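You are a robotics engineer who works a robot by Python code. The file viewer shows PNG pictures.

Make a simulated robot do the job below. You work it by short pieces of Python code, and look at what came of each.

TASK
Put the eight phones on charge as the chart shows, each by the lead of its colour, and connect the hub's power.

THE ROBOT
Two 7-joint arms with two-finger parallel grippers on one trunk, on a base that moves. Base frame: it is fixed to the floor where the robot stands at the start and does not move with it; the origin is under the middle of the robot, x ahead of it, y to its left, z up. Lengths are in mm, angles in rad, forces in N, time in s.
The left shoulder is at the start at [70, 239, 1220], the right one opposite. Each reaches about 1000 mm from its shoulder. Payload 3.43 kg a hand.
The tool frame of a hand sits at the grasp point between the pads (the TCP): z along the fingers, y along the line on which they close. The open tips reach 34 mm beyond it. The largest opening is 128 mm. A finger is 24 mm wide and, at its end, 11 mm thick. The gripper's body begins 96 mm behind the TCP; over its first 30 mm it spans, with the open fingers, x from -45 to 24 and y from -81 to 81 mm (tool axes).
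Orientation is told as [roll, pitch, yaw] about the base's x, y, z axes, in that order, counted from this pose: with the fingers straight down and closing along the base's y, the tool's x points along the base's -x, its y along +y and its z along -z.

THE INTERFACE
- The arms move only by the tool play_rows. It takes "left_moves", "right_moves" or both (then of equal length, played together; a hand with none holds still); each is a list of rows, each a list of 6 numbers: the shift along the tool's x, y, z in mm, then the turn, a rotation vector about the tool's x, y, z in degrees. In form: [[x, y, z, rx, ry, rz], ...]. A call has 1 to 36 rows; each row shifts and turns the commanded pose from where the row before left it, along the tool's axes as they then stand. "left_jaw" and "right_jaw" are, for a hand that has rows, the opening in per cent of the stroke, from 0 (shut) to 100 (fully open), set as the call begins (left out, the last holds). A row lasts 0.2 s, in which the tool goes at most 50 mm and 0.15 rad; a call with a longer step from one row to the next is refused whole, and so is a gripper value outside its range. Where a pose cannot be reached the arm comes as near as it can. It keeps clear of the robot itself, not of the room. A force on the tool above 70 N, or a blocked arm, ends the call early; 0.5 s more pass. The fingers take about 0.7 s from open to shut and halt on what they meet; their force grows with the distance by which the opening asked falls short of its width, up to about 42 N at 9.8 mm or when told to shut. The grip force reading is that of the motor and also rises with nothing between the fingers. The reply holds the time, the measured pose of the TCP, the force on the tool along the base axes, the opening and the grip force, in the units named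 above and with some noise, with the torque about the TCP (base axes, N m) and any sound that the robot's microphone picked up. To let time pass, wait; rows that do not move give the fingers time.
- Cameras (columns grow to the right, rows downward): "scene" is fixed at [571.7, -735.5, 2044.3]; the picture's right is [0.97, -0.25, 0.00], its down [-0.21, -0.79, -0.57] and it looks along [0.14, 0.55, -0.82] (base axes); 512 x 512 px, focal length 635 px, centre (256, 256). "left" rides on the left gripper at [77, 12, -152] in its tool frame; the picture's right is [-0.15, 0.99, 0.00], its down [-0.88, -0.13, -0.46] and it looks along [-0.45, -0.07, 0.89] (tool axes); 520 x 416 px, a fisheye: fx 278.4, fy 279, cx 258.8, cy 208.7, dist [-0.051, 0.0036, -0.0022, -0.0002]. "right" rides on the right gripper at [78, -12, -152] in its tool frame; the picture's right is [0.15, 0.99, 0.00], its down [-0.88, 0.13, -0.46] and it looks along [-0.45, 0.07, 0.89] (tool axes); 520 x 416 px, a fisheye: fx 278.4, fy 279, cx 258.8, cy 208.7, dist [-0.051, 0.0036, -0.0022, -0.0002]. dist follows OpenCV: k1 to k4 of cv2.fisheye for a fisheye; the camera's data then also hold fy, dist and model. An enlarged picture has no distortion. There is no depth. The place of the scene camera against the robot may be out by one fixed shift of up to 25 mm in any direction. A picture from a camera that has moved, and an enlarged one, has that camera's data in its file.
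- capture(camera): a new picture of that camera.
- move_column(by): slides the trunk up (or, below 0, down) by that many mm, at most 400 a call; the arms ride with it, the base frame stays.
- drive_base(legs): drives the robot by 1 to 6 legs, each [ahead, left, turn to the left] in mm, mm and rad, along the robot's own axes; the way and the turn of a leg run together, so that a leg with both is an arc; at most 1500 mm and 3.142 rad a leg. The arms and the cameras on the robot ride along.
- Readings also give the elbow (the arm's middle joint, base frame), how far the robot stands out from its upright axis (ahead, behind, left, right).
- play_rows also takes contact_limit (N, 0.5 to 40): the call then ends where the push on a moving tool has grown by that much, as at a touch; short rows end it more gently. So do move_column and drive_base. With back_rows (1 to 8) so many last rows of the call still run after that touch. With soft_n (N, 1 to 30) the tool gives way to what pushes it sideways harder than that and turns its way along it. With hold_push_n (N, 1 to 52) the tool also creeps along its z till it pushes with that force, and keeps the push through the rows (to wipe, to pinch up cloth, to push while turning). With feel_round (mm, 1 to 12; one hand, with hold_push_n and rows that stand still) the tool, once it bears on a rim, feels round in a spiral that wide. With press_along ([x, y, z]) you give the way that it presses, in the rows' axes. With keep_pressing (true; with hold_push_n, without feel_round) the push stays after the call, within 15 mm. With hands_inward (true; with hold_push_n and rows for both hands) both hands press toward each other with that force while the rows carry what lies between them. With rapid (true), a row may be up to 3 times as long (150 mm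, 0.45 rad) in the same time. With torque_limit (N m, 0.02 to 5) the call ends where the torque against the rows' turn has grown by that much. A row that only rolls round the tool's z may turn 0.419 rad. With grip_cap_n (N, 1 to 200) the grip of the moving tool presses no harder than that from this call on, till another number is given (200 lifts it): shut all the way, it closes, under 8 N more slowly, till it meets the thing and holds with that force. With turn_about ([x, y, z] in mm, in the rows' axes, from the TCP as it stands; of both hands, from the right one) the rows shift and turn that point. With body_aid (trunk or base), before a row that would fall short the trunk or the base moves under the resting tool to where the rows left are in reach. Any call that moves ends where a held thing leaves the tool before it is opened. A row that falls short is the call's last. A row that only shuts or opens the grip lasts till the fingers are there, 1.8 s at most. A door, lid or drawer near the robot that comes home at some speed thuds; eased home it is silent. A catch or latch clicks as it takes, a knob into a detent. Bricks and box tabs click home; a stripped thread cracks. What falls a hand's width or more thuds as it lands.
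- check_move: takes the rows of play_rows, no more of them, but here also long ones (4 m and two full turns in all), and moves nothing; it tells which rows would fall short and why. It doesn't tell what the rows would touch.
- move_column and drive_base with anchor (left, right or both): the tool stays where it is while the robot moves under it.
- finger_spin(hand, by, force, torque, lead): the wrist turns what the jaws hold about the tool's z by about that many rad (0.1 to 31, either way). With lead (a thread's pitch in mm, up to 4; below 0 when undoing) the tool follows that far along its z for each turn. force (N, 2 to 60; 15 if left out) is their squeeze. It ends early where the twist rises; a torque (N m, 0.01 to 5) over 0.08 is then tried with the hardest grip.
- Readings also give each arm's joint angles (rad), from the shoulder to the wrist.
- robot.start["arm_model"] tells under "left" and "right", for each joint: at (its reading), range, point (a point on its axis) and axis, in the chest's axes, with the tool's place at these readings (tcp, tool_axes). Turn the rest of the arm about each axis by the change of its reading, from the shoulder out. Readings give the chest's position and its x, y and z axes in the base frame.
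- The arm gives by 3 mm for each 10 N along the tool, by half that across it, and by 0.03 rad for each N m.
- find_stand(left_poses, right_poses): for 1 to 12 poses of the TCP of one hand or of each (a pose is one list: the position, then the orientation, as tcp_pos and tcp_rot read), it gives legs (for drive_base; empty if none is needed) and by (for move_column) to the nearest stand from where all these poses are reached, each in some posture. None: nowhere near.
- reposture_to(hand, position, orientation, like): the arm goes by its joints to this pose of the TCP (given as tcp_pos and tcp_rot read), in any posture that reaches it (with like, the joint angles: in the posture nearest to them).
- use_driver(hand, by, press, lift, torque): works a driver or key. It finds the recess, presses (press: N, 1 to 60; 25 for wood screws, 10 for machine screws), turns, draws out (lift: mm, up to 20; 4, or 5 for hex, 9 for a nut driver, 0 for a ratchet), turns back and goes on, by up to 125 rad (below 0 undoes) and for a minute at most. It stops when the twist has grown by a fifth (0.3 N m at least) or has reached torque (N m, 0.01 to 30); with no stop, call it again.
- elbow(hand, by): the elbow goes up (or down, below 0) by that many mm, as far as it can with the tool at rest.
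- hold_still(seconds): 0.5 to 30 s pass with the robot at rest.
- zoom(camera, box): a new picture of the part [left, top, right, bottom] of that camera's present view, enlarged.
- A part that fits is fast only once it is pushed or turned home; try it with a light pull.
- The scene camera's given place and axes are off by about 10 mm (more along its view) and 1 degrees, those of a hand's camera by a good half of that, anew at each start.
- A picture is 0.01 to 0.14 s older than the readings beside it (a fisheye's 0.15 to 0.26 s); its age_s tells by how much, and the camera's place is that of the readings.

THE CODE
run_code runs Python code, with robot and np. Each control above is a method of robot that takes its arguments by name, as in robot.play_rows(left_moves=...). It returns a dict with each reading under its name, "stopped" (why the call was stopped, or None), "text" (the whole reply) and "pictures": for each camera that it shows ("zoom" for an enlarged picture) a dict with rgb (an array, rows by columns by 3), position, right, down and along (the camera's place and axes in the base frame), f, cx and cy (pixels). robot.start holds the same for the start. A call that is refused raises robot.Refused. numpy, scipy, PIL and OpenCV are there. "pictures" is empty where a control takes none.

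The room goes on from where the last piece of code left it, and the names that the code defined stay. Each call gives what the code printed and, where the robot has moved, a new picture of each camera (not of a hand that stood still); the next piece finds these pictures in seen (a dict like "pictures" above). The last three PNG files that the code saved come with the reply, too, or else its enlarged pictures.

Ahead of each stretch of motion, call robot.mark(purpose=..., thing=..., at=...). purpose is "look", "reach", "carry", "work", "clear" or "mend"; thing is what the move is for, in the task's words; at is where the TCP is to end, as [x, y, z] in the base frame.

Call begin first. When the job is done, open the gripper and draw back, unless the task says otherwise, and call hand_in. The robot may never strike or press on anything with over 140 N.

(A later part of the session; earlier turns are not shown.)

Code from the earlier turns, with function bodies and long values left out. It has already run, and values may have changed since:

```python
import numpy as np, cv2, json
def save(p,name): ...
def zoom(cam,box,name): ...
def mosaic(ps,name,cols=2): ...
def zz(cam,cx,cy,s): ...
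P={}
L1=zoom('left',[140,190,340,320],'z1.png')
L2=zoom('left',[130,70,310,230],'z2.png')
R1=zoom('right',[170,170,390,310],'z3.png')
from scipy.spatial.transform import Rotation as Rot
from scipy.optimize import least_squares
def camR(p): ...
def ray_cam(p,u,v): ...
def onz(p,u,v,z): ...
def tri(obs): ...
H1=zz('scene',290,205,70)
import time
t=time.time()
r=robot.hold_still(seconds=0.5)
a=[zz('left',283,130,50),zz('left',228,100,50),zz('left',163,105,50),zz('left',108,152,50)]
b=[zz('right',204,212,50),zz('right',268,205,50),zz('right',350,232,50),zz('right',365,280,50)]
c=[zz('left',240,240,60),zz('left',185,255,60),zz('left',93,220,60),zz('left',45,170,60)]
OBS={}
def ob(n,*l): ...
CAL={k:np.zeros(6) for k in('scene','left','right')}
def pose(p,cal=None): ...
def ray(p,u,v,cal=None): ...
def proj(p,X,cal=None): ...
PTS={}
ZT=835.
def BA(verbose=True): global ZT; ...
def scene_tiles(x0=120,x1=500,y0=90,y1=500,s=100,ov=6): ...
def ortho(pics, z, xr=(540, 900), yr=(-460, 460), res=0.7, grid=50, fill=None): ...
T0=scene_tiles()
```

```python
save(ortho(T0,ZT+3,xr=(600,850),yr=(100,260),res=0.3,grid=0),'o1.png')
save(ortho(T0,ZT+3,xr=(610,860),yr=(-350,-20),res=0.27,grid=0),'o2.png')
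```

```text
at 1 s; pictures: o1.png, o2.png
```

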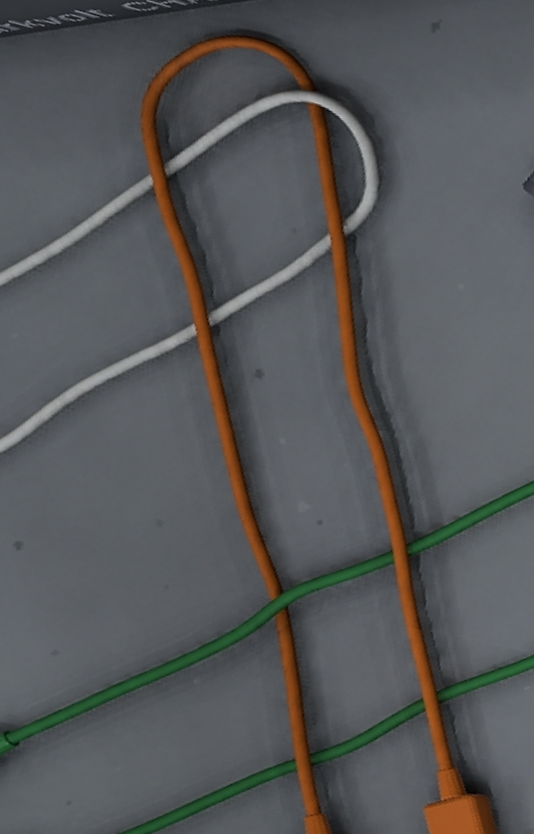

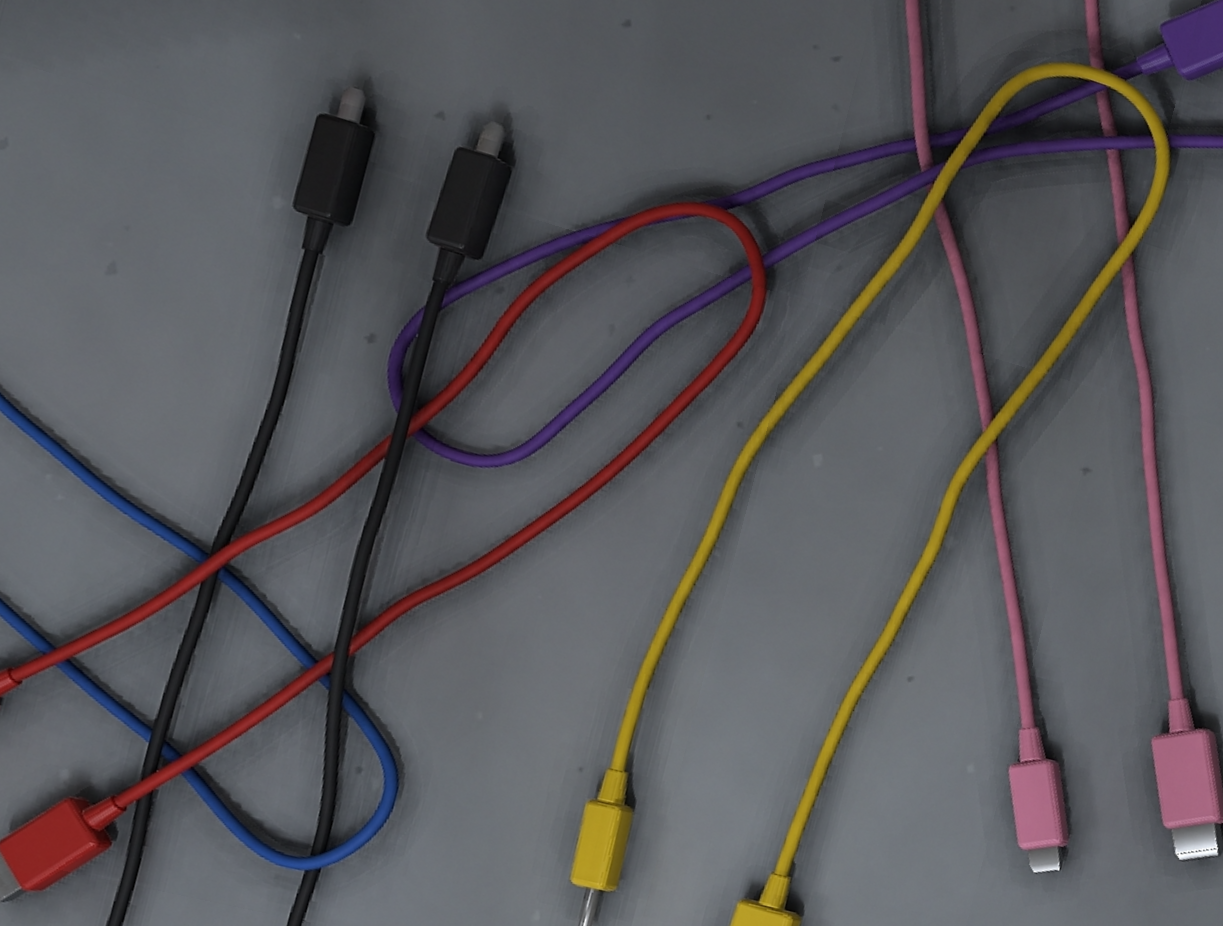

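```python
R0=np.diag([-1.,1,-1])
def Rm(rpy): return Rot.from_euler('xyz',rpy).as_matrix()@R0
def Ryaw(deg,pitch=0.,roll=0.): return Rot.from_euler('xyz',[roll,pitch,deg],degrees=True).as_matrix()@R0
AM=robot.start['arm_model']
def fk(hand,q):
    m=AM[hand]; T=np.eye(4); el=None; 
    for i in range(7):
        ax=np.array(m['axis'][i]);ax=ax/np.linalg.norm(ax);pt=np.array(m['point'][i])
        R=Rot.from_rotvec(ax*(q[i]-m['at'][i])).as_matrix();A=np.eye(4);A[:3,:3]=R;A[:3,3]=pt-R@pt
        if i==3: el=T[:3,:3]@pt+T[:3,3]
        T=T@A
    return T[:3,:3]@np.array(m['tcp'])+T[:3,3], T[:3,:3]@np.array(m['tool_axes']).T, el
def ik(hand,pos,R,q0,chest):
    lo,hi=np.array(AM[hand]['range']).T
    def f(q):
        p,Rq,_=fk(hand,q); return np.concatenate([p+chest-pos,300*Rot.from_matrix(Rq@R.T).as_rotvec(),1.0*(q-q0)])
    s=least_squares(f,np.clip(q0,lo+.02,hi-.02),bounds=(lo+.01,hi-.01)); return s.x,np.linalg.norm(s.fun[:6])
for bx,dz in((180,0),(180,120)):
  ch=np.array([5.6+bx,0,1220+dz]);print(bx,dz)
  for hand,L in (('left',[((822,248,930),9),((580,262,893),112),((630,-33,893),120),((603,-224,893),165),((865,-39,930),9),((826,312,1020),9),((720,0,1400),9)]),('right',[((598,121,893),-170),((840,125,930),9),((805,-146,893),-14),((650,-340,893),-173),((912,-270,1020),9),((700,-150,1400),9)])):
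    for pos,yw in L:
        q=np.array(AM[hand]['at']); p0=fk(hand,q)[0]+ch
        for s in np.linspace(0.2,1,5): q,e=ik(hand,p0+(np.array(pos)-p0)*s,Ryaw(yw*s),q,ch)
        print(hand,pos,yw,q,round(e,1),(fk(hand,q)[2]+ch).round())
print(robot.find_stand(left_poses=[[822,248,930,0,0,.15],[580,262,893,0,0,1.95],[630,-33,893,0,0,2.1],[865,-39,930,0,0,.15],[826,312,1020,0,0,.15]],right_poses=[[598,121,893,0,0,-2.97],[840,125,930,0,0,.15],[912,-270,1020,0,0,.15],[650,-340,893,0,0,-3.0]]))
```

```text
180 0
left (822, 248, 930) 9 [ 1.51  0.72 -1.62  1.64 -1.62  1.48 -2.06] 0.0 [ 594.  496. 1198.]
left (580, 262, 893) 112 [ 1.43  1.02 -1.74  2.42 -1.83  1.44  0.24] 0.0 [ 500.  587. 1181.]
left (630, -33, 893) 120 [ 1.49  0.21 -1.75  2.   -1.72  1.43  0.75] 0.0 [ 674.  298. 1182.]
left (603, -224, 893) 165 [ 1.59 -0.26 -1.84  1.58 -1.55  1.3   1.57] 0.0 [ 656.   98. 1220.]
left (865, -39, 930) 9 [ 1.51  0.08 -1.64  1.16 -1.59  1.48 -1.9 ] 0.0 [ 679.  242. 1196.]
left (826, 312, 1020) 9 [ 1.63  0.82 -1.58  1.61 -1.52  1.61 -2.19] 0.0 [ 567.  529. 1241.]
left (720, 0, 1400) 9 [ 2.21  0.15 -1.42  1.2  -1.02  2.   -1.77] 0.0 [ 590.  271. 1481.]
right (598, 121, 893) -170 [ 1.26  0.01 -1.52  1.88 -1.85  1.71  1.67] 0.0 [ 660. -209. 1093.]
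right (840, 125, 930) 9 [ 1.4  -0.09 -1.44  1.06 -1.79  1.62 -2.16] 0.0 [ 669. -167. 1156.]
right (805, -146, 893) -14 [ 1.26  0.53 -1.35  1.66 -1.83  1.65 -1.81] 0.0 [ 620. -429. 1111.]
right (650, -340, 893) -173 [ 1.14  1.12 -1.32  2.17 -1.8   1.56  0.91] 0.0 [ 449. -612. 1140.]
right (912, -270, 1020) 9 [ 1.47  0.57 -1.28  1.24 -1.73  1.77 -2.65] 0.0 [ 628. -443. 1194.]
right (700, -150, 1400) 9 [ 2.28  0.48 -1.51  1.45 -0.95  2.   -2.17] 0.0 [ 549. -409. 1479.]
180 120
left (822, 248, 930) 9 [ 1.34  0.68 -1.68  1.54 -1.75  1.32 -2.09] 0.0 [ 595.  482. 1256.]
left (580, 262, 893) 112 [ 1.14  0.97 -1.75  2.27 -2.11  1.34  0.2 ] 0.0 [ 492.  575. 1224.]
left (630, -33, 893) 120 [ 1.2   0.22 -1.74  1.87 -1.99  1.45  0.66] 0.0 [ 646.  300. 1184.]
left (603, -224, 893) 165 [ 1.24 -0.24 -1.81  1.45 -1.87  1.38  1.5 ] 0.0 [ 634.  105. 1202.]
left (865, -39, 930) 9 [ 1.35  0.04 -1.69  1.05 -1.7   1.35 -1.95] 0.0 [ 669.  225. 1243.]
left (826, 312, 1020) 9 [ 1.46  0.81 -1.63  1.59 -1.65  1.43 -2.19] 0.0 [ 569.  526. 1305.]
left (720, 0, 1400) 9 [ 2.05  0.24 -1.45  1.51 -1.1   1.82 -1.62] 0.0 [ 624.  310. 1540.]
right (598, 121, 893) -170 [ 0.94  0.02 -1.48  1.76 -2.18  1.74  1.48] 0.0 [ 599. -215. 1091.]
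right (840, 125, 930) 9 [ 1.25 -0.13 -1.5   0.93 -1.89  1.47 -2.24] 0.0 [ 650. -152. 1210.]
right (805, -146, 893) -14 [ 1.11  0.5  -1.42  1.53 -1.97  1.48 -1.88] 0.0 [ 604. -415. 1171.]
right (650, -340, 893) -173 [ 0.87  1.05 -1.3   2.04 -2.02  1.42  0.85] 0.0 [ 440. -596. 1194.]
right (912, -270, 1020) 9 [ 1.32  0.56 -1.33  1.21 -1.81  1.6  -2.68] 0.0 [ 620. -441. 1254.]
right (700, -150, 1400) 9 [ 1.93  0.55 -1.24  1.75 -1.14  2.   -1.95] 0.0 [ 604. -437. 1484.]
{'stopped': None, 'text': 'legs: [[375.0, 0.0, 0.0]]\nby: 200.0', 'legs': [[375.0, 0.0, 0.0]], 'by': 200.0, 'pictures': {}}
at 1 s; pictures: scene
```

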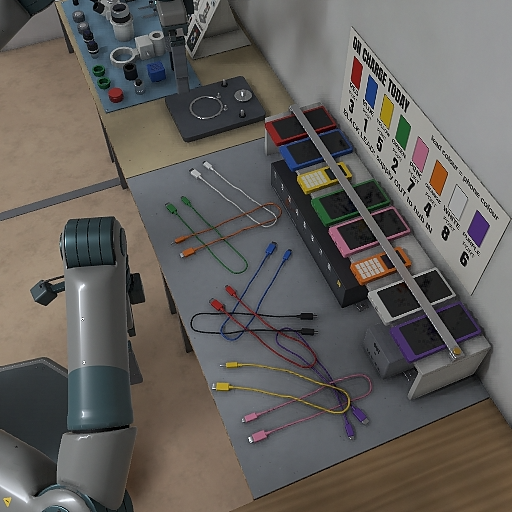

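```python
ST={k:v for k,v in robot.start.items() if k!='pictures'}
def upd(r):
    for k,v in r.items():
        if k not in('pictures',): ST[k]=v
    return r
def tcp(hand): return np.array(ST[hand+'_tcp_pos'],float), Rm(ST[hand+'_tcp_rot'])
def rows_from(poses):
    rows=[]
    for (p0,Ra),(p1,Rb) in zip(poses[:-1],poses[1:]):
        rows.append([float(v) for v in np.concatenate([Ra.T@(p1-p0),np.degrees(Rot.from_matrix(Ra.T@Rb).as_rotvec())])])
    return rows
def chk(hand,wps,shift=(0,0,0)):
    ps=[tcp(hand)]; y0=np.degrees(ST[hand+'_tcp_rot'][2]); 
    for pos,yw in wps:
        p0=ps[-1][0]; pos=np.array(pos,float)-shift
        for s in (0.34,0.67,1): ps.append((p0+(pos-p0)*s,Ryaw(y0+(yw-y0)*s)))
        y0=yw
    return robot.check_move(**{hand+'_moves':rows_from(ps)})['text']
for sh in ((180,0,0),(220,0,100)):
    print(sh)
    print(chk('right',[((598,121,893),-170),((840,125,930),9)],sh))
    print(chk('right',[((650,-340,893),-173),((912,-270,1020),9)],sh))
    print(chk('left',[((580,262,893),112),((822,248,930),9),((630,-33,893),120),((865,-39,930),9)],sh))
    print(chk('left',[((603,-224,893),165),((845,85,930),9)],sh))
```

```text
(180, 0, 0)
every row is in reach
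every row is in reach
every row is in reach
left hand would fall short: row 3, 4 (row 3: the arm would meet the other arm; short by 133.0 mm and 0.541 rad; another posture of the arm reaches the last pose; with body_aid the robot looks for a place from which the rows are in reach)
(220, 0, 100)
every row is in reach
every row is in reach
every row is in reach
every row is in reach
at 1 s; pictures: scene
```

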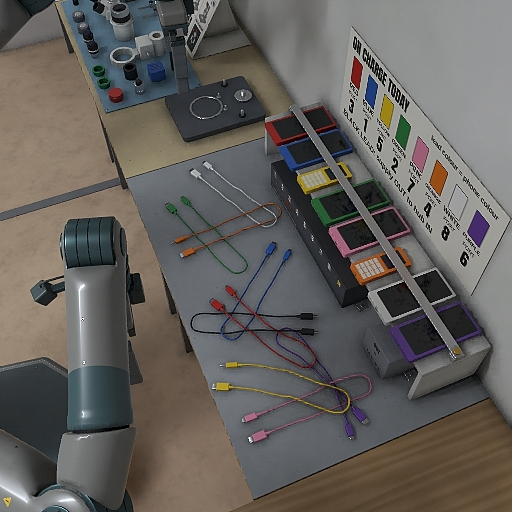

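```python
from scipy import ndimage as ndi
def Z(cam,box):
    p=robot.zoom(camera=cam,box=[float(v) for v in box])['pictures']['zoom']; p['cam']=cam; return p
def cap(cam):
    p=robot.capture(camera=cam)['pictures'][cam]; p['cam']=cam; return p
def Zat(cam,X,s,full=None):
    full=full or cap(cam); u,v=proj(full,np.array(X,float)); h,w=full['rgb'].shape[:2]
    u=np.clip(u,s/2,w-s/2);v=np.clip(v,s/2,h-s/2)
    return Z(cam,[u-s/2,v-s/2,u+s/2,v+s/2])
def patch(p,C,e1,e2,half,res):
    # plane patch centred on C: columns along e1, rows along e2
    hx,hy=(half,half) if np.isscalar(half) else half
    gx=np.arange(-round(hx/res),round(hx/res)+1)*res; gy=np.arange(-round(hy/res),round(hy/res)+1)*res
    A,B=np.meshgrid(gx,gy); W=C+A.reshape(-1,1)*e1+B.reshape(-1,1)*e2
    uv=proj(p,W).astype(np.float32);u=uv[:,0].reshape(A.shape);v=uv[:,1].reshape(A.shape)
    h,w=p['rgb'].shape[:2]; m=(u>=1)&(u<w-2)&(v>=1)&(v<h-2)
    return cv2.remap(np.ascontiguousarray(p['rgb']),u-0.5,v-0.5,cv2.INTER_LINEAR),m
EX=np.array([1.,0,0]);EY=np.array([0,1.,0]);EZ=np.array([0,0,1.])
def dog(im,res):
    g=np.log(im.astype(float).mean(2)+5); return ndi.gaussian_filter(g,0.7/res)-ndi.gaussian_filter(g,2.2/res)
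SPK=[]
for p in T0:
    im=p['rgb']; res=0.42; d=dog(im,res); g=im.astype(float)
    sat=g.max(2)-g.min(2); gg=np.log(g.mean(2)+5)
    bad=(sat>22)|(np.abs(ndi.gaussian_filter(gg,1)-ndi.median_filter(gg[::4,::4],15).repeat(4,0).repeat(4,1))>0.33)
    bad=ndi.binary_dilation(bad,iterations=14); bad[:20]=bad[-20:]=True;bad[:,:20]=bad[:,-20:]=True
    pk=(np.abs(d)==ndi.maximum_filter(np.abs(d),15))&(np.abs(d)>0.022)&~bad
    for v,u in zip(*np.where(pk)):
        X=onz(p,u+.5,v+.5,ZT)
        s_=(X[0]-858)*np.cos(.15)+(X[1]-128)*np.sin(.15); t_=-(X[0]-858)*np.sin(.15)+(X[1]-128)*np.cos(.15)
        if not(-305<s_<-12 and -525<t_<290): continue
        if any(np.linalg.norm(X-q['X'])<3 for q in SPK): continue
        SPK.append(dict(X=X,sg=np.sign(d[v,u]),p=p,amp=abs(d[v,u])))
def findspk(p,X,sg,rad,res=0.25):
    im,m=patch(p,X,EX,EY,rad+7,res)
    if not m.all(): return None
    d=dog(im,res)*sg; n=d.shape[0]//2; yy,xx=np.mgrid[-n:n+1,-n:n+1]*res
    dd=np.where(np.hypot(xx,yy)<=rad,d,-1); v,u=np.unravel_index(dd.argmax(),d.shape); amp=d[v,u]
    if amp<0.012 or amp>0.2 or np.hypot(xx[v,u],yy[v,u])>rad-0.3: return None
    rr=np.hypot(xx-xx[v,u],yy-yy[v,u]); ring=(rr>3.5)&(rr<6.5)
    if np.abs(d[ring]).max()>0.75*amp: return None
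    g=im.astype(float); 
    if (g.max(2)-g.min(2))[rr<5].max()>30 or g.mean(2)[rr<5].mean()<45: return None
    w=np.clip(d-0.5*amp,0,None)*(rr<2.5); Y=X+EX*(w*xx).sum()/w.sum()+EY*(w*yy).sum()/w.sum()
    return Y
S2=[]
for q in SPK:
    Y=findspk(q['p'],q['X'],q['sg'],1.5)
    if Y is not None: q['uv']=proj(q['p'],Y); S2.append(q)
SPK=S2; print(len(SPK))
for k in list(OBS):
    if k[0]=='m': OBS['m_old'+k]=OBS.pop(k); PTS.pop(k,None)
for i,q in enumerate(SPK): OBS['ms%d'%i]=[(q['p'],*q['uv'])]
def addspk(pics,rad=2.5):
    n=0;offs=[]
    for i,q in enumerate(SPK):
        X=PTS.get('ms%d'%i); X=onz(q['p'],*q['uv'],ZT) if X is None else X
        for p in pics:
            o,R=pose(p)
            if (X-o)@R[:,2]<50: continue
            u,v=proj(p,X)
            if not(0<u<520 and 0<v<520): continue
            Y=findspk(p,X,q['sg'],rad)
            if Y is not None: OBS['ms%d'%i].append((p,*proj(p,Y))); n+=1;offs.append(Y-X); break
    return n,np.median(offs,0) if n else None,np.std(offs,0) if n else None
TL0=[Z('left',[x,y,x+90,y+90]) for y in (50,130) for x in (20,100,180,250)]+[Z('left',[20,200,110,290])]
TR0=[Z('right',[x,y,x+90,y+90]) for y in (180,230) for x in (160,235,300)]+[Z('right',[410,180,500,270])]
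print(addspk(TL0),addspk(TR0))
for k in list(OBS):
    if k.startswith('m_old'): del OBS[k]
BA()
save(np.zeros((4,4,3),np.uint8),'none.png')
```

```text
61
(46, array([0.05, 0.21, 0.  ]), array([0.23, 0.31, 0.  ])) (28, array([0.01, 0.46, 0.  ]), array([0.21, 0.38, 0.  ]))
scene [-19.07   3.02 -28.18] [ 0.12 -0.51 -0.14] sd [5.51 4.23 9.3 ] [0.09 0.17 0.23]
left [-0.99 -2.84  1.89] [0.5  0.15 0.04] sd [3.92 3.48 2.97] [0.1  0.13 0.24]
right [ 0.99  4.13 -0.13] [-0.02 -0.05  0.15] sd [3.67 3.71 2.95] [0.14 0.14 0.24]
ZT 859.5736549430836 5.537439736311552 rms 0.07146604902854309 bad []
at 1 s; pictures: none, as the robot has not moved
```

```python
robot.mark(purpose='reach',thing='leads on the bench',at=[662,-243,1176])
r=upd(robot.drive_base(legs=[[200,0,0]])); print(r['text'])
```

```text
time_s: 2.2
left_tcp_pos: [851.6, 319.0, 1247.2]
left_tcp_rot: [0.001, 0.003, 0.002]
left_force: [-0.1, 0.0, -0.6]
left_moment: [0.03, 0.06, 0.0]
left_finger_gap: 128.0
left_grip_force: 0.1
left_joint angles: [1.957, 0.719, -1.473, 1.368, -1.342, 1.965, -2.429]
left_elbow: [585.1, 496.4, 1353.2]
right_tcp_pos: [664.0, -241.7, 1176.5]
right_tcp_rot: [0.0, 0.007, -0.001]
right_force: [0.6, -0.6, 0.0]
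right_moment: [0.0, 0.02, -0.03]
right_finger_gap: 127.8
right_grip_force: 0.0
right_joint angles: [1.653, 0.824, -1.059, 2.142, -1.19, 2.009, -1.723]
right_elbow: [578.8, -532.2, 1263.4]
trunk travel left (down, up): [-700.0, 240.0]
robot x, y, heading: [199.8, -3.2, -0.001]
stands out: [710.0, 299.0, 574.0, 616.0]
chest position: [208.8, -0.3, 1219.0]
chest axes: [[1.0, 0.0, -0.0077], [0.0, 1.0, -0.0001], [0.0077, 0.0001, 1.0]]
at 2 s; pictures: scene, right, left
```

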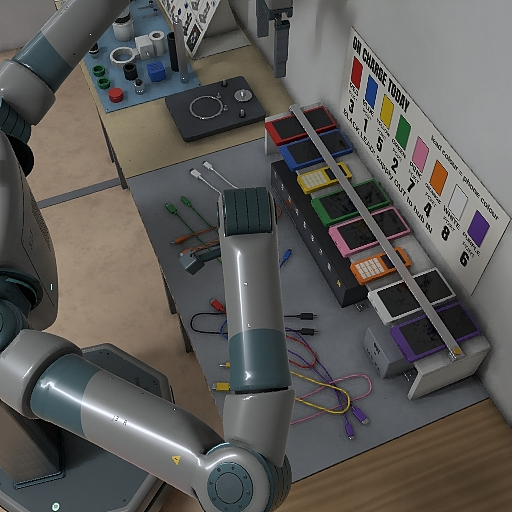

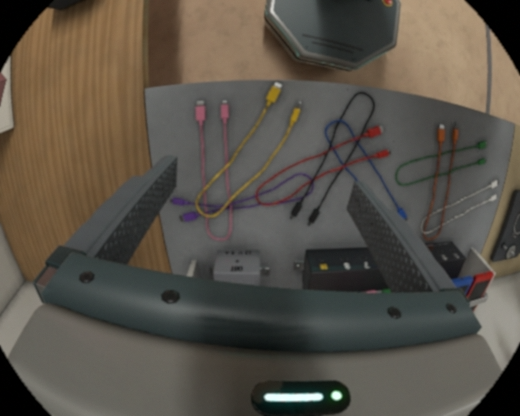

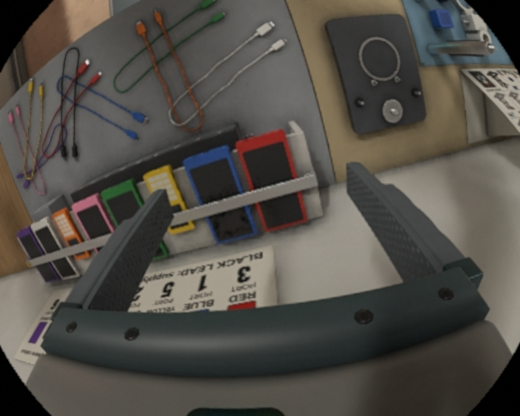

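```python
from scipy.sparse import lil_matrix
VD={}   # per view pose correction
VT={}   # tcp reading per view
def vid(p): return (p['cam'],)+tuple(np.round(p['position'],1))
def pose(p,cal=None):
    x=(cal or CAL)[p['cam']]; R=camR(p); x=x+VD.get(vid(p),0)
    return np.array(p['position'],float)+R@x[:3], R@Rot.from_rotvec(x[3:]).as_matrix()
_Z0=Z
def Z(cam,box):
    p=robot.zoom(camera=cam,box=[float(v) for v in box])['pictures']['zoom']; p['cam']=cam
    if cam!='scene': VT.setdefault(vid(p),tcp(cam))
    return p
ZTOUCH=[]
def BA(verbose=True):
    global ZT
    names=[n for n in OBS if len(OBS[n])>=2]
    X0=[PTS[n] if n in PTS else tri(OBS[n])[0] for n in names]
    pre=[(i,p['cam'],np.array(p['position'],float),camR(p),ray_cam(p,u,v),vid(p)) for i,n in enumerate(names) for p,u,v in OBS[n]]
    views=sorted(set(q[5] for q in pre)); nv=len(views); V=np.array([views.index(q[5]) for q in pre])
    vs=np.array([[1e-3]*3+[1e-6]*3 if v[0]=='scene' else [0.7]*3+[0.002]*3 for v in views])
    x0=np.concatenate([CAL['scene'],CAL['left'],CAL['right'],[ZT],np.ravel([VD.get(v,np.zeros(6)) for v in views]),np.ravel(X0)]); o0=19+6*nv
    I=np.array([q[0] for q in pre]);C=np.array([['scene','left','right'].index(q[1]) for q in pre]);O=np.array([q[2] for q in pre]);RR=np.array([q[3] for q in pre]);D=np.array([q[4] for q in pre])
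    ism=np.array([n[0]=='m' for n in names])
    def err(x):
        cal=x[:18].reshape(3,6)[C]+x[19:o0].reshape(-1,6)[V];X=x[o0:].reshape(-1,3)
        o=O+np.einsum('nij,nj->ni',RR,cal[:,:3]); d=np.einsum('nij,nj->ni',RR,Rot.from_rotvec(cal[:,3:]).apply(D))
        w=X[I]-o; return np.cross(d,w),np.linalg.norm(w,axis=1)
    def f(x,wt=1):
        e,dist=err(x); cal=x[:18].reshape(3,6);X=x[o0:].reshape(-1,3)
        sig=np.where(C==0,0.2,0.06+dist*0.0003)
        return np.concatenate([(e/sig[:,None]*wt).ravel(),cal[0,:3]/18,cal[0,3:]/0.015,cal[1:,:3].ravel()/4,cal[1:,3:].ravel()/0.008,(X[ism,2]-x[18])/0.05,(x[19:o0].reshape(-1,6)/vs).ravel(),[(x[18]-z)/s for z,s in ZTOUCH]])
    x=x0; step=np.full(len(x),1e-4)
    for it in range(6):
        e,dist=err(x); en=np.linalg.norm(e,axis=1)/np.where(C==0,0.2,0.06+dist*0.0003)
        wt=(1/np.sqrt(1+(en/2.5)**2) if it>0 else np.ones(len(en)))[:,None]
        f0=f(x,wt); J=np.empty((len(f0),len(x)))
        for j in range(len(x)):
            xx=x.copy(); xx[j]+=1e-6; J[:,j]=(f(xx,wt)-f0)/1e-6
        H=J.T@J; x=x-np.linalg.solve(H,J.T@f0)
    for j,k in enumerate(('scene','left','right')): CAL[k]=x[6*j:6*j+6].copy()
    ZT=x[18]
    for j,v in enumerate(views): VD[v]=x[19+6*j:25+6*j].copy()
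    for i,n in enumerate(names): PTS[n]=x[o0+3*i:o0+3+3*i].copy()
    e=np.linalg.norm(err(x)[0],axis=1); sd=np.sqrt(np.diag(np.linalg.inv(H)))
    if verbose:
        for j,k in enumerate(('scene','left','right')): print(k,CAL[k][:3],np.degrees(CAL[k][3:]),'sd',sd[6*j:6*j+3],np.degrees(sd[6*j+3:6*j+6]))
        print('ZT %.2f +-%.2f rms %.2f'%(ZT,sd[18],np.sqrt((e**2).mean())),'bad',[(names[I[k]],pre[k][1],round(float(e[k]),1)) for k in np.where(e>0.7)[0]])
        if verbose>1:
            for v in views: print(v,VD[v][:3],VD[v][3:]*1000)
TR1=[Z('right',[x,y,x+100,y+100]) for y in (70,160) for x in (150,240,330,410)]
TL1=[Z('left',[x,y,x+100,y+100]) for y in (0,85) for x in (10,100,190)]
print(addspk(TL1,5),addspk(TR1,5))
BA(2)
for n in PTS:
    if n[0]!='m': print(n,PTS[n])
```

```text
(1, array([-2.08, -3.4 ,  0.  ]), array([0., 0., 0.])) (1, array([ 0.73, -0.81,  0.  ]), array([0., 0., 0.]))
scene [-20.65   3.59 -28.72] [ 0.12 -0.45 -0.06] sd [4.39 3.4  6.21] [0.05 0.14 0.19]
left [-1.13 -2.55  2.17] [0.45 0.16 0.12] sd [3.32 3.07 2.9 ] [0.12 0.14 0.21]
right [ 1.21  3.49 -0.5 ] [ 0.03 -0.09  0.23] sd [3.18 3.08 2.88] [0.12 0.16 0.22]
ZT 859.41 +-4.08 rms 0.07 bad []
('left', np.float64(574.1), np.float64(331.1), np.float64(1400.9)) [-0.12 -0.11 -0.07] [ 0.84 -0.99  0.16]
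('left', np.float64(775.0), np.float64(330.7), np.float64(1399.7)) [0.08 0.03 0.14] [-0.35  1.17 -0.03]
('right', np.float64(385.6), np.float64(-254.4), np.float64(1328.2)) [-0.04  0.2  -0.02] [-0.31 -0.39  0.03]
('right', np.float64(587.9), np.float64(-254.2), np.float64(1327.3)) [ 0.08 -0.09  0.  ] [0.35 0.3  0.22]
('scene', np.float64(571.7), np.float64(-735.5), np.float64(2044.3)) [-0.  0. -0.] [ 0. -0. -0.]
h1 [840.46 250.72 901.69]
h2 [846.95 209.66 900.98]
h3 [853.   168.56 901.36]
h4 [859.   127.54 901.07]
h5 [865.31  86.46 901.02]
p_yellow [871.05 147.42 989.67]
at 2 s; pictures: 107_zoom.png, 108_zoom.png, 109_zoom.png
```

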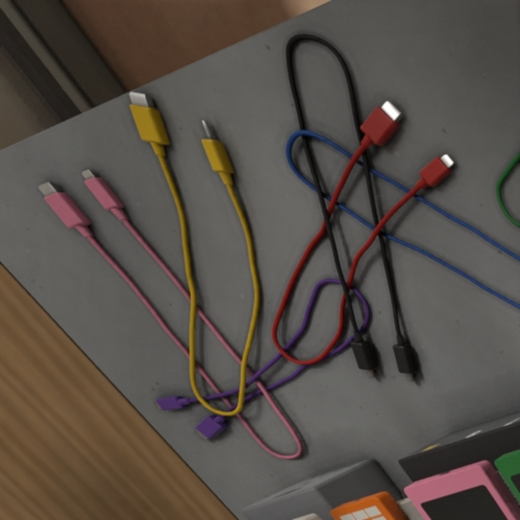

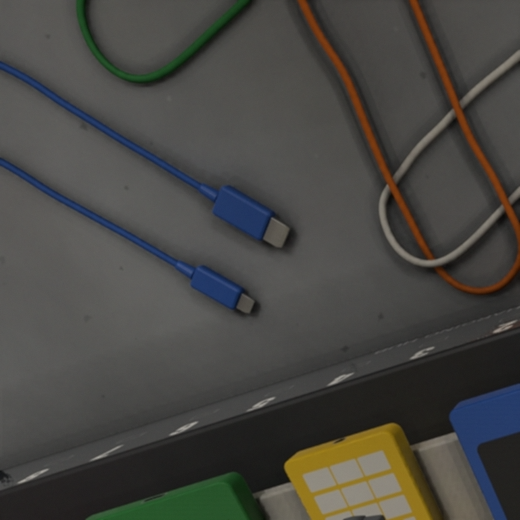

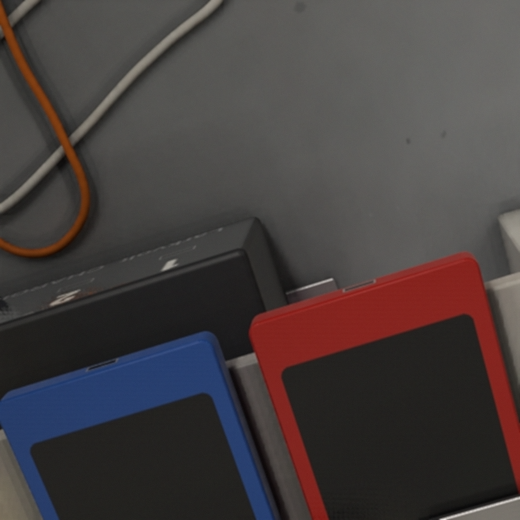

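```python
def dropview(v):
    for n in OBS: OBS[n]=[o for o in OBS[n] if vid(o[0])!=v]
    VD.pop(v,None)
dropview(vid(TL1[0]));dropview(vid(TR1[0]))
def spkX(i):
    q=SPK[i]; return PTS['ms%d'%i] if 'ms%d'%i in PTS and len(OBS['ms%d'%i])>1 else onz(q['p'],*q['uv'],ZT)
def globaloff(pics,rad=16,res=0.5):
    acc=0;n=0
    for i,q in enumerate(SPK):
        X=spkX(i)
        for p in pics:
            o,R=pose(p)
            if (X-o)@R[:,2]<50: continue
            u,v=proj(p,X)
            if not(0<u<520 and 0<v<520): continue
            im,m=patch(p,X,EX,EY,rad,res); d=dog(im,res)*q['sg']; g=im.astype(float)
            ok=ndi.binary_erosion(m&((g.max(2)-g.min(2))<25)&(ndi.maximum_filter(np.abs(d),7)<0.12),iterations=5)
            acc=acc+np.clip(d,-0.03,0.03)*ok;n+=1;break
    if not n: return np.zeros(3),0
    acc=ndi.gaussian_filter(acc,1.5);v,u=np.unravel_index(acc.argmax(),acc.shape);k=acc.shape[0]//2
    return np.array([(u-k)*res,(v-k)*res,0]),acc.max()/acc.std()
def addspk(pics,rad=2.5,glob=True):
    off,score=globaloff(pics) if glob else (np.zeros(3),0)
    n=0;offs=[]
    for i,q in enumerate(SPK):
        X=spkX(i)
        for p in pics:
            if any(vid(o[0])==vid(p) for o in OBS['ms%d'%i]): break
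            o,R=pose(p)
            if (X-o)@R[:,2]<50: continue
            u,v=proj(p,X)
            if not(0<u<520 and 0<v<520): continue
            Y=findspk(p,X+off,q['sg'],rad)
            if Y is not None: OBS['ms%d'%i].append((p,*proj(p,Y))); n+=1;offs.append(Y-X); break
    return n,off,round(float(score),1),np.std(offs,0) if n else None
BA(0)
print(addspk(TL1),addspk(TR1))
BA(1)
print(addspk(TL1,1.5,False),addspk(TR1,1.5,False))
BA(2)
for n in PTS:
    if n[0]!='m': print(n,PTS[n])
def quiet(): save(np.full((32,32,3),128,np.uint8),'none.png')
quiet()
```

```text
(46, array([ 8.5, -1. ,  0. ]), 11.1, array([0.29, 0.56, 0.  ])) (43, array([10.,  1.,  0.]), 11.4, array([0.44, 0.33, 0.  ]))
scene [ -8.72  10.45 -64.81] [ 0.1  -0.51 -0.1 ] sd [3.78 3.1  4.71] [0.04 0.1  0.14]
left [10.71 -1.13  2.49] [0.48 0.16 0.05] sd [3.07 2.96 2.85] [0.09 0.11 0.16]
right [-8.26 -1.6  -1.14] [ 0.05 -0.14  0.19] sd [3.   2.95 2.84] [0.09 0.11 0.16]
ZT 839.85 +-3.44 rms 0.10 bad []
(4, array([0., 0., 0.]), 0.0, array([0.15, 0.08, 0.  ])) (1, array([0., 0., 0.]), 0.0, array([0., 0., 0.]))
scene [ -8.68  10.5  -64.91] [ 0.1  -0.51 -0.1 ] sd [3.78 3.1  4.7 ] [0.03 0.1  0.14]
left [10.74 -1.14  2.49] [0.48 0.16 0.05] sd [3.07 2.96 2.85] [0.09 0.11 0.16]
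right [-8.28 -1.6  -1.13] [ 0.05 -0.14  0.19] sd [3.   2.95 2.84] [0.09 0.11 0.16]
ZT 839.79 +-3.43 rms 0.10 bad []
('left', np.float64(574.1), np.float64(331.1), np.float64(1400.9)) [0.13 0.38 0.18] [-0.23 -0.41  0.32]
('left', np.float64(775.0), np.float64(330.7), np.float64(1399.7)) [ 0.2  -0.41 -0.1 ] [ 0.76  0.58 -0.27]
('right', np.float64(385.6), np.float64(-254.4), np.float64(1328.2)) [-0.2   0.84  0.6 ] [-1.    0.69 -0.28]
('right', np.float64(587.9), np.float64(-254.2), np.float64(1327.3)) [-0.06 -0.89 -0.64] [ 1.06 -0.85  0.49]
('scene', np.float64(571.7), np.float64(-735.5), np.float64(2044.3)) [-0.  0. -0.] [ 0. -0. -0.]
h1 [854.5  259.74 883.58]
h2 [861.28 217.15 882.84]
h3 [867.62 174.52 883.24]
h4 [873.89 131.97 882.96]
h5 [880.49  89.36 882.91]
p_yellow [886.39 152.61 974.85]
at 2 s; pictures: none.png
```

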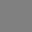

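```python
ims=[]
for hand,boxes in (('left',([140,165,200,225],[330,145,390,205])),('right',([140,140,200,200],[330,160,390,220]))):
    t,R=tcp(hand)
    for bx,sy in zip(boxes,(-1,1)):
        p=Z(hand,bx); im=p['rgb'].copy()
        W=np.array([t+R@np.array([x,sy*y,34]) for x,y in ((12,64),(-12,64),(-12,75),(12,75))]+[t+R@np.array([12,sy*64,10])])
        for cal,col in (({hand:np.zeros(6)},(255,255,0)),(CAL,(255,0,0))):
            uv=proj(p,W,cal).round().astype(np.int32); cv2.polylines(im,[uv[:4]],True,col,1); cv2.line(im,tuple(uv[0]),tuple(uv[4]),col,1)
        ims.append(im)
mosaic(ims,'m1.png')
```

```text
at 2 s; pictures: m1.png
```

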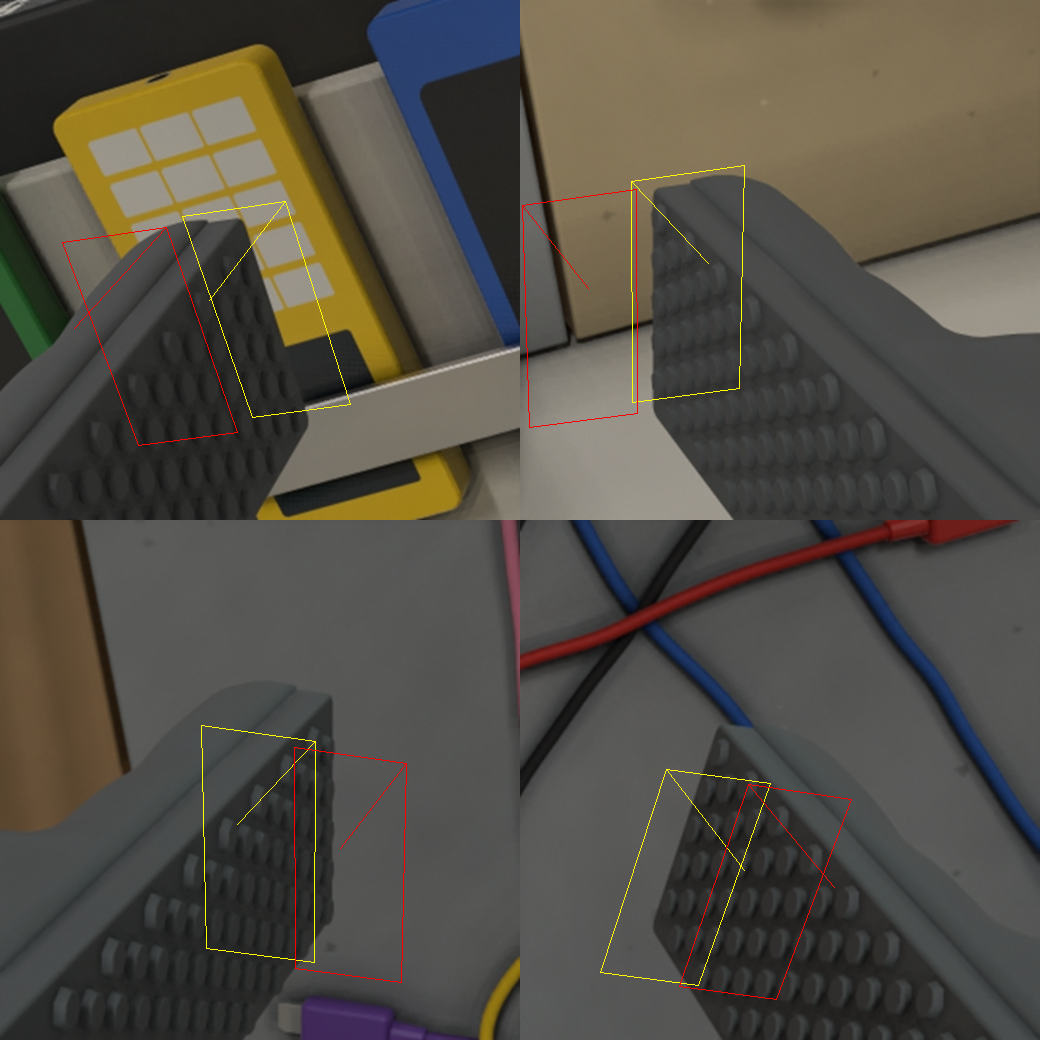

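```python
allv={}
for p in [dict(robot.start['pictures']['left'],cam='left'),dict(robot.start['pictures']['right'],cam='right')]:
    VT[vid(p)]=(np.array(robot.start[p['cam']+'_tcp_pos']),Rm(robot.start[p['cam']+'_tcp_rot'])); allv[vid(p)]=p
VT[vid(TL0[0])]=(np.array([650.6,320.7,1247.9]),Rm([0,0.001,0.003])); VT[vid(TR0[0])]=(np.array([462.6,-242.9,1175.9]),Rm([0,0.004,0]))
for p in (TL0[0],TL1[0],TR0[0],TR1[0]): allv[vid(p)]=p
for v,p in sorted(allv.items()):
    t,R=VT[v]; print(v[0],R.T@(p['position']-t),np.round(Rot.from_matrix(R.T@camR(p)).as_rotvec()*1000,1))
```

```text
left [  78.21   11.34 -152.88] [-348.3 -404.1 1684.5]
left [  76.62   10.63 -152.92] [-349.2 -405.3 1683.7]
left [  77.03   12.01 -152.26] [-347.3 -406.2 1683.9]
right [  78.    -10.6  -150.99] [-392.  -338.7 1395.6]
right [  77.61  -11.5  -151.99] [-389.7 -340.2 1395.7]
right [  77.14  -12.58 -150.26] [-391.4 -339.1 1393.3]
at 2 s; pictures: none, as the robot has not moved
```

```python
NOM={'left':(np.array([77.2,11.6,-152.3]),Rot.from_rotvec([-.3483,-.4052,1.6840]).as_matrix()),'right':(np.array([77.6,-11.7,-151.6]),Rot.from_rotvec([-.3910,-.3393,1.3949]).as_matrix())}
def vid(p): return p.get('vid') or (p['cam'],)+tuple(float(x) for x in np.round(p['position'],1))
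def fixpic(p,tR=None):
    if p['cam']=='scene' or 'vid' in p: return p
    v=vid(p); t,R=VT.setdefault(v,tR or tcp(p['cam'])); m,Rc=NOM[p['cam']]
    Rt2=camR(p)@Rc.T; Rt=Rot.from_matrix([R,Rt2]).mean().as_matrix()
    t2=np.array(p['position'])-Rt@m
    p['raw']=(np.array(p['position']),camR(p)); p['dt']=t2-t
    tt=0.75*t+0.25*t2; p['vid']=v; p['tool']=(tt,Rt)
    Rw=Rt@Rc; p['position']=tt+Rt@m; p['right'],p['down'],p['along']=Rw.T; return p
def Z(cam,box):
    p=robot.zoom(camera=cam,box=[float(v) for v in box])['pictures']['zoom']; p['cam']=cam; return fixpic(p)
def cap(cam):
    p=robot.capture(camera=cam)['pictures'][cam]; p['cam']=cam; return fixpic(p)
for p in a+b+c+TL0+TR0+TL1+TR1: fixpic(p)
PRE={vid(TL0[0]),vid(TR0[0])}
def toolpic(p):
    # same picture, but with coordinates in the tool frame
    q=dict(p); m,Rc=NOM[p['cam']]; q['position']=m; q['right'],q['down'],q['along']=Rc.T; q['vid']=('tool',); return q
FING=[]
for hand,boxes,pts in (('left',([140,165,200,225],[330,145,390,205]),(((243,221),(307,420)),((134,188),(135,410)))),('right',([140,140,200,200],[330,160,390,220]),(((331,177),(331,402)),((202,206),(134,405))))):
    for bx,sy,pp in zip(boxes,(-1,1),pts):
        p=Z(hand,bx)
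        for sx,uv in zip((1,-1),pp): FING.append((hand,sx,sy,64.0,ray_cam(p,*uv)))
XP=np.array([0,0,0,1.,11.5,34.])   # drive offset x,y,yaw ; pad inset, half width, tip z
VD.clear()
def pose(p,cal=None):
    x=(cal or CAL)[p['cam']]; R=camR(p); x=x+VD.get(vid(p),0)
    o,R=np.array(p['position'],float)+R@x[:3], R@Rot.from_rotvec(x[3:]).as_matrix()
    if vid(p) in PRE:
        Q=Rot.from_rotvec([0,0,XP[2]]).as_matrix(); o=Q@o+[XP[0],XP[1],0];R=Q@R
    return o,R
def BA(verbose=True,its=5):
    global ZT,XP
    names=[n for n in OBS if len(OBS[n])>=2]
    X0=[PTS[n] if n in PTS else tri(OBS[n])[0] for n in names]
    pre=[(i,p['cam'],np.array(p['position'],float),camR(p),ray_cam(p,u,v),vid(p)) for i,n in enumerate(names) for p,u,v in OBS[n]]
    views=sorted(set(q[5] for q in pre)); nv=len(views); V=np.array([views.index(q[5]) for q in pre]); isp=np.array([q[5] in PRE for q in pre])
    vs=np.array([[1e-3]*3+[1e-6]*3 if v[0]=='scene' else [0.35]*3+[0.0012]*3 for v in views])
    x0=np.concatenate([CAL['scene'],CAL['left'],CAL['right'],[ZT],XP,np.ravel([VD.get(v,np.zeros(6)) for v in views]),np.ravel(X0)]); o0=25+6*nv
    I=np.array([q[0] for q in pre]);C=np.array([['scene','left','right'].index(q[1]) for q in pre]);O=np.array([q[2] for q in pre]);RR=np.array([q[3] for q in pre]);D=np.array([q[4] for q in pre])
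    ism=np.array([n[0]=='m' for n in names])
    FC=np.array([1+(f[0]=='right') for f in FING]);FS=np.array([f[1:4] for f in FING]);FD=np.array([f[4] for f in FING]);FO=np.array([NOM[f[0]][0] for f in FING]);FR=np.array([NOM[f[0]][1] for f in FING])
    def err(x):
        cal=x[:18].reshape(3,6)[C]+x[25:o0].reshape(-1,6)[V];X=x[o0:].reshape(-1,3)
        o=O+np.einsum('nij,nj->ni',RR,cal[:,:3]); d=np.einsum('nij,nj->ni',RR,Rot.from_rotvec(cal[:,3:]).apply(D))
        Q=Rot.from_rotvec([0,0,x[21]]).as_matrix(); o[isp]=o[isp]@Q.T+[x[19],x[20],0]; d[isp]=d[isp]@Q.T
        w=X[I]-o; return np.cross(d,w),np.linalg.norm(w,axis=1)
    def ferr(x):
        cal=x[:18].reshape(3,6)[FC]; o=FO+np.einsum('nij,nj->ni',FR,cal[:,:3]); d=np.einsum('nij,nj->ni',FR,Rot.from_rotvec(cal[:,3:]).apply(FD))
        X=np.stack([FS[:,0]*x[23],FS[:,1]*(FS[:,2]+x[22]),np.full(len(FS),x[24])],1); return np.cross(d,X-o)
    def f(x,wt=1):
        e,dist=err(x); cal=x[:18].reshape(3,6);X=x[o0:].reshape(-1,3)
        sig=np.where(C==0,0.2,0.06+dist*0.0003)
        return np.concatenate([(e/sig[:,None]*wt).ravel(),ferr(x).ravel()/0.3,cal[0,:3]/[15,15,25],cal[0,3:]/0.015,cal[1:,:3].ravel()/4,cal[1:,3:].ravel()/0.008,(X[ism,2]-x[18])/0.05,(x[25:o0].reshape(-1,6)/vs).ravel(),[(x[18]-z)/s for z,s in ZTOUCH],(x[19:25]-[0,0,0,0.7,11.5,33.7])/[20,10,0.02,1,1,0.5]])
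    x=x0
    for it in range(its):
        e,dist=err(x); en=np.linalg.norm(e,axis=1)/np.where(C==0,0.2,0.06+dist*0.0003)
        wt=(1/np.sqrt(1+(en/2.5)**2) if it>1 else np.ones(len(en)))[:,None]
        f0=f(x,wt); J=np.empty((len(f0),len(x)))
        for j in range(len(x)):
            xx=x.copy(); xx[j]+=1e-6; J[:,j]=(f(xx,wt)-f0)/1e-6
        H=J.T@J; x=x-np.linalg.solve(H,J.T@f0)
    for j,k in enumerate(('scene','left','right')): CAL[k]=x[6*j:6*j+6].copy()
    ZT=x[18];XP=x[19:25].copy()
    for j,v in enumerate(views): VD[v]=x[25+6*j:31+6*j].copy()
    for i,n in enumerate(names): PTS[n]=x[o0+3*i:o0+3+3*i].copy()
    e=np.linalg.norm(err(x)[0],axis=1); sd=np.sqrt(np.diag(np.linalg.inv(H)))
    if verbose:
        for j,k in enumerate(('scene','left','right')): print(k,CAL[k][:3],np.degrees(CAL[k][3:]),'sd',sd[6*j:6*j+3],np.degrees(sd[6*j+3:6*j+6]))
        print('ZT %.2f +-%.2f rms %.2f'%(ZT,sd[18],np.sqrt((e**2).mean())),'XP',XP,'fing %.2f'%np.abs(ferr(x)).max(),'bad',[(names[I[k]],pre[k][1],round(float(e[k]),1)) for k in np.where(e>0.7)[0]])
        if verbose>1:
            for v in views[:-1]: print(v,VD[v][:3],VD[v][3:]*1000)
BA(2)
for n in PTS:
    if n[0]!='m': print(n,PTS[n])
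quiet()
```

```text
scene [ -6.89   5.83 -37.46] [ 0.1  -0.5  -0.07] sd [1.27 1.26 2.31] [0.04 0.04 0.05]
left [ 1.   -0.31  5.3 ] [0.49 0.14 0.06] sd [0.26 0.36 2.04] [0.06 0.06 0.06]
right [-4.22  3.23  2.17] [ 0.04 -0.15  0.22] sd [0.28 0.38 2.03] [0.06 0.06 0.06]
ZT 851.82 +-1.77 rms 0.10 XP [ 7.01 -0.13 -0.    1.48 11.66 33.63] fing 0.42 bad []
('left', 574.1, 331.1, 1400.9) [-0.28  0.1  -0.23] [-0.2  -0.41  0.26]
('left', 775.0, 330.7, 1399.7) [0.24 0.03 0.11] [ 0.1   0.32 -0.12]
('right', 385.6, -254.4, 1328.2) [ 0.27  0.18 -0.15] [-0.63  0.83 -0.32]
('right', 587.9, -254.2, 1327.3) [-0.2  -0.3   0.28] [ 1.   -0.64 -0.37]
h1 [853.75 251.71 894.41]
h2 [860.35 210.21 893.69]
h3 [866.51 168.67 894.07]
h4 [872.6  127.2  893.79]
h5 [879.01  85.67 893.74]
p_yellow [884.81 147.34 983.31]
at 2 s; pictures: none.png
```

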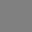

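```python
from scipy.spatial import ConvexHull
COL=dict(red=(170,35,30),blue=(30,65,150),yellow=(205,170,25),green=(30,105,45),pink=(185,100,135),orange=(185,85,25),purple=(85,45,130),white=None,black=None)
def colmap(im,col):
    g=im.astype(np.float32)
    if col=='white': return np.log(g.min(2)+10)*100
    if col=='black': return -np.log(g.max(2)+10)*100
    c=np.array(COL[col],float); c=c-c.mean(); c/=np.linalg.norm(c)
    ch=(g-g.mean(2,keepdims=True))/(g.mean(2,keepdims=True)+25)
    al=ch@c; return ((al-0.7*np.linalg.norm(ch-al[...,None]*c,axis=2))*100).astype(np.float32)
_S=np.random.RandomState(0).randn(60,3); _S/=np.linalg.norm(_S,axis=1)[:,None]
_CS=np.array([[i,j,k] for i in(-1,1) for j in(-1,1) for k in(-1,1)],float)
def plugR(yaw,pitch=0,roll=0): return Rot.from_euler('xyz',[roll,pitch,yaw],degrees=True).as_matrix()
def boxsil(p,C,R,dim,r=1.3,n=70):
    # support points of the rounded box's outline: returns body-frame (corner weights, sphere dirs) and image normals
    o,Rc=pose(p); h=np.array(dim)/2-r; cs=C+(_CS*h)@R.T; uv=proj(p,cs); hull=ConvexHull(uv); vs=hull.vertices; out=[]
    for i0,i1 in zip(vs,np.roll(vs,-1)):
        e=uv[i1]-uv[i0]; L=np.linalg.norm(e); nn=np.array([e[1],-e[0]])/L
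        N=np.cross(cs[i0]-o,cs[i1]-o); N/=np.linalg.norm(N)
        if (proj(p,cs[i0]+N*0.5)-uv[i0])@nn<0: N=-N
        k=max(1,int(np.linalg.norm(cs[i1]-cs[i0])/1.2))
        for s in (np.arange(k)+.5)/k: out.append(np.concatenate([_CS[i0]*(1-s)+_CS[i1]*s,N,nn]))
    return np.array(out)
def fitbox(pics,col,get,x0,prior=None,rng=(3.0,1.5,0.8,0.6,0.6),keep=None,r=1.3):
    x=np.array(x0,float); maps=[ndi.gaussian_filter(colmap(p['rgb'],col),0.8) for p in pics]
    for rg in rng:
        C,R,dim=get(x); data=[]
        for p,M in zip(pics,maps):
            S=boxsil(p,C,R,dim,r)
            S=S[~((S[:,0]<-0.99)&(np.abs(S[:,1]*dim[1]/2)<3.5))]
            if keep is not None: S=S[keep(S,dim)]
            W=C+(S[:,:3]*(np.array(dim)/2-r))@R.T+S[:,3:6]*r; uv=proj(p,W); ppm=p['f']/np.linalg.norm(C-pose(p)[0])
            t=np.arange(-rg*ppm-1,rg*ppm+1.01,0.25); pts=uv[:,None,:]+t[None,:,None]*S[:,None,6:8]
            pr=ndi.map_coordinates(M,[pts[...,1]-.5,pts[...,0]-.5],order=1,mode='nearest'); g=-np.gradient(pr,axis=1)*4
            g=ndi.gaussian_filter1d(g,2,axis=1); j=g.argmax(1); st=g.max(1); ok=(st>0.25*np.percentile(st,70))&(j>0)&(j<len(t)-1)
            data.append((p,S[ok],pts[np.arange(len(j)),j][ok],ppm))
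        def f(x):
            C,R,dim=get(x); res=[]
            for p,S,tg,ppm in data:
                W=C+(S[:,:3]*(np.array(dim)/2-r))@R.T+S[:,3:6]*r; res.append(((proj(p,W)-tg)*S[:,6:8]).sum(1)/ppm/0.15)
            if prior is not None: res.append((x-x0)/np.array(prior))
            return np.concatenate(res)
        s=least_squares(f,x,loss='cauchy' if rg<2 else 'soft_l1',f_scale=1.5); x=s.x
    return x,float(np.median(np.abs(s.fun))*0.15)
def drawbox(im,p,C,R,dim,col=(255,255,0),r=0):
    h=np.array(dim)/2; uv=proj(p,C+(_CS*h)@R.T)-.5
    for i in range(8):
        for j in range(i):
            if np.abs(_CS[i]-_CS[j]).sum()==2: cv2.line(im,tuple((uv[i]*16).astype(int)),tuple((uv[j]*16).astype(int)),col,1,cv2.LINE_AA,4)
ims=[]
for col,pics,uv,yaw,dim in (('orange',[P['orange'],a[2]],(293,306),190,(26,18,9)),('pink',[P['pink'],b[0],c[3]],(301,338),186,(26,18,9)),('green',[P['green'],a[1]],(170,287),112,(26,18,9)),
   ('pink',[P['pink'],b[0],c[3]],(214,143),186,(24,13,8)),('green',[P['green'],a[1]],(314,208),112,(24,13,8)),('orange',[P['orange'],a[2]],(206,178),188,(24,11,11)),('yellow',[P['yellow'],b[1],c[3]],(316,143),165,(24,11,11)),('black',[P['black'],c[2]],(274,186),-12,(26,13,13))):
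    X=onz(pics[0],*uv,ZT+dim[2]*0.7)
    get=lambda x:(np.array([x[0],x[1],x[6]]),plugR(x[2],x[7]),x[3:6])
    x,e=fitbox(pics,col,get,[X[0],X[1],yaw,*dim,ZT+dim[2]/2,0],prior=[9,9,20,5,5,5,3,2]); print(col,x,'bottom',round(x[6]-x[5]/2-ZT,2),round(e,2))
    im=pics[1]['rgb'].copy(); drawbox(im,pics[1],*get(x)); u,v=proj(pics[1],get(x)[0]).astype(int); im=np.pad(im,((130,130),(130,130),(0,0))); ims.append(im[v:v+260,u:u+260])
mosaic(ims,'m1.png',4)
```

```text
orange [608.47 118.72 193.33  25.54  16.06   7.31 856.37   1.73] bottom 0.89 0.03
pink [ 660.61 -348.65  187.97   26.18   15.87    8.07  856.02   -0.14] bottom 0.16 0.08
green [592.67 259.65 114.83  25.02  15.52   7.91 856.2   -1.  ] bottom 0.41 0.04
pink [ 653.66 -307.35  187.47   24.23   12.31    7.25  855.49   -0.04] bottom 0.04 0.05
green [630.95 276.14 115.27  23.18  12.08   6.63 855.57  -1.15] bottom 0.44 0.04
orange [595.61 158.93 193.    23.54  10.04   8.84 857.     1.8 ] bottom 0.75 0.03
yellow [ 642.66 -188.22  168.33   23.58    9.51    9.85  856.42    0.06] bottom -0.33 0.08
black [ 827.14 -115.49  -15.06   27.38   10.88   12.4   857.45    0.55] bottom -0.58 0.04
at 2 s; pictures: m1.png
```

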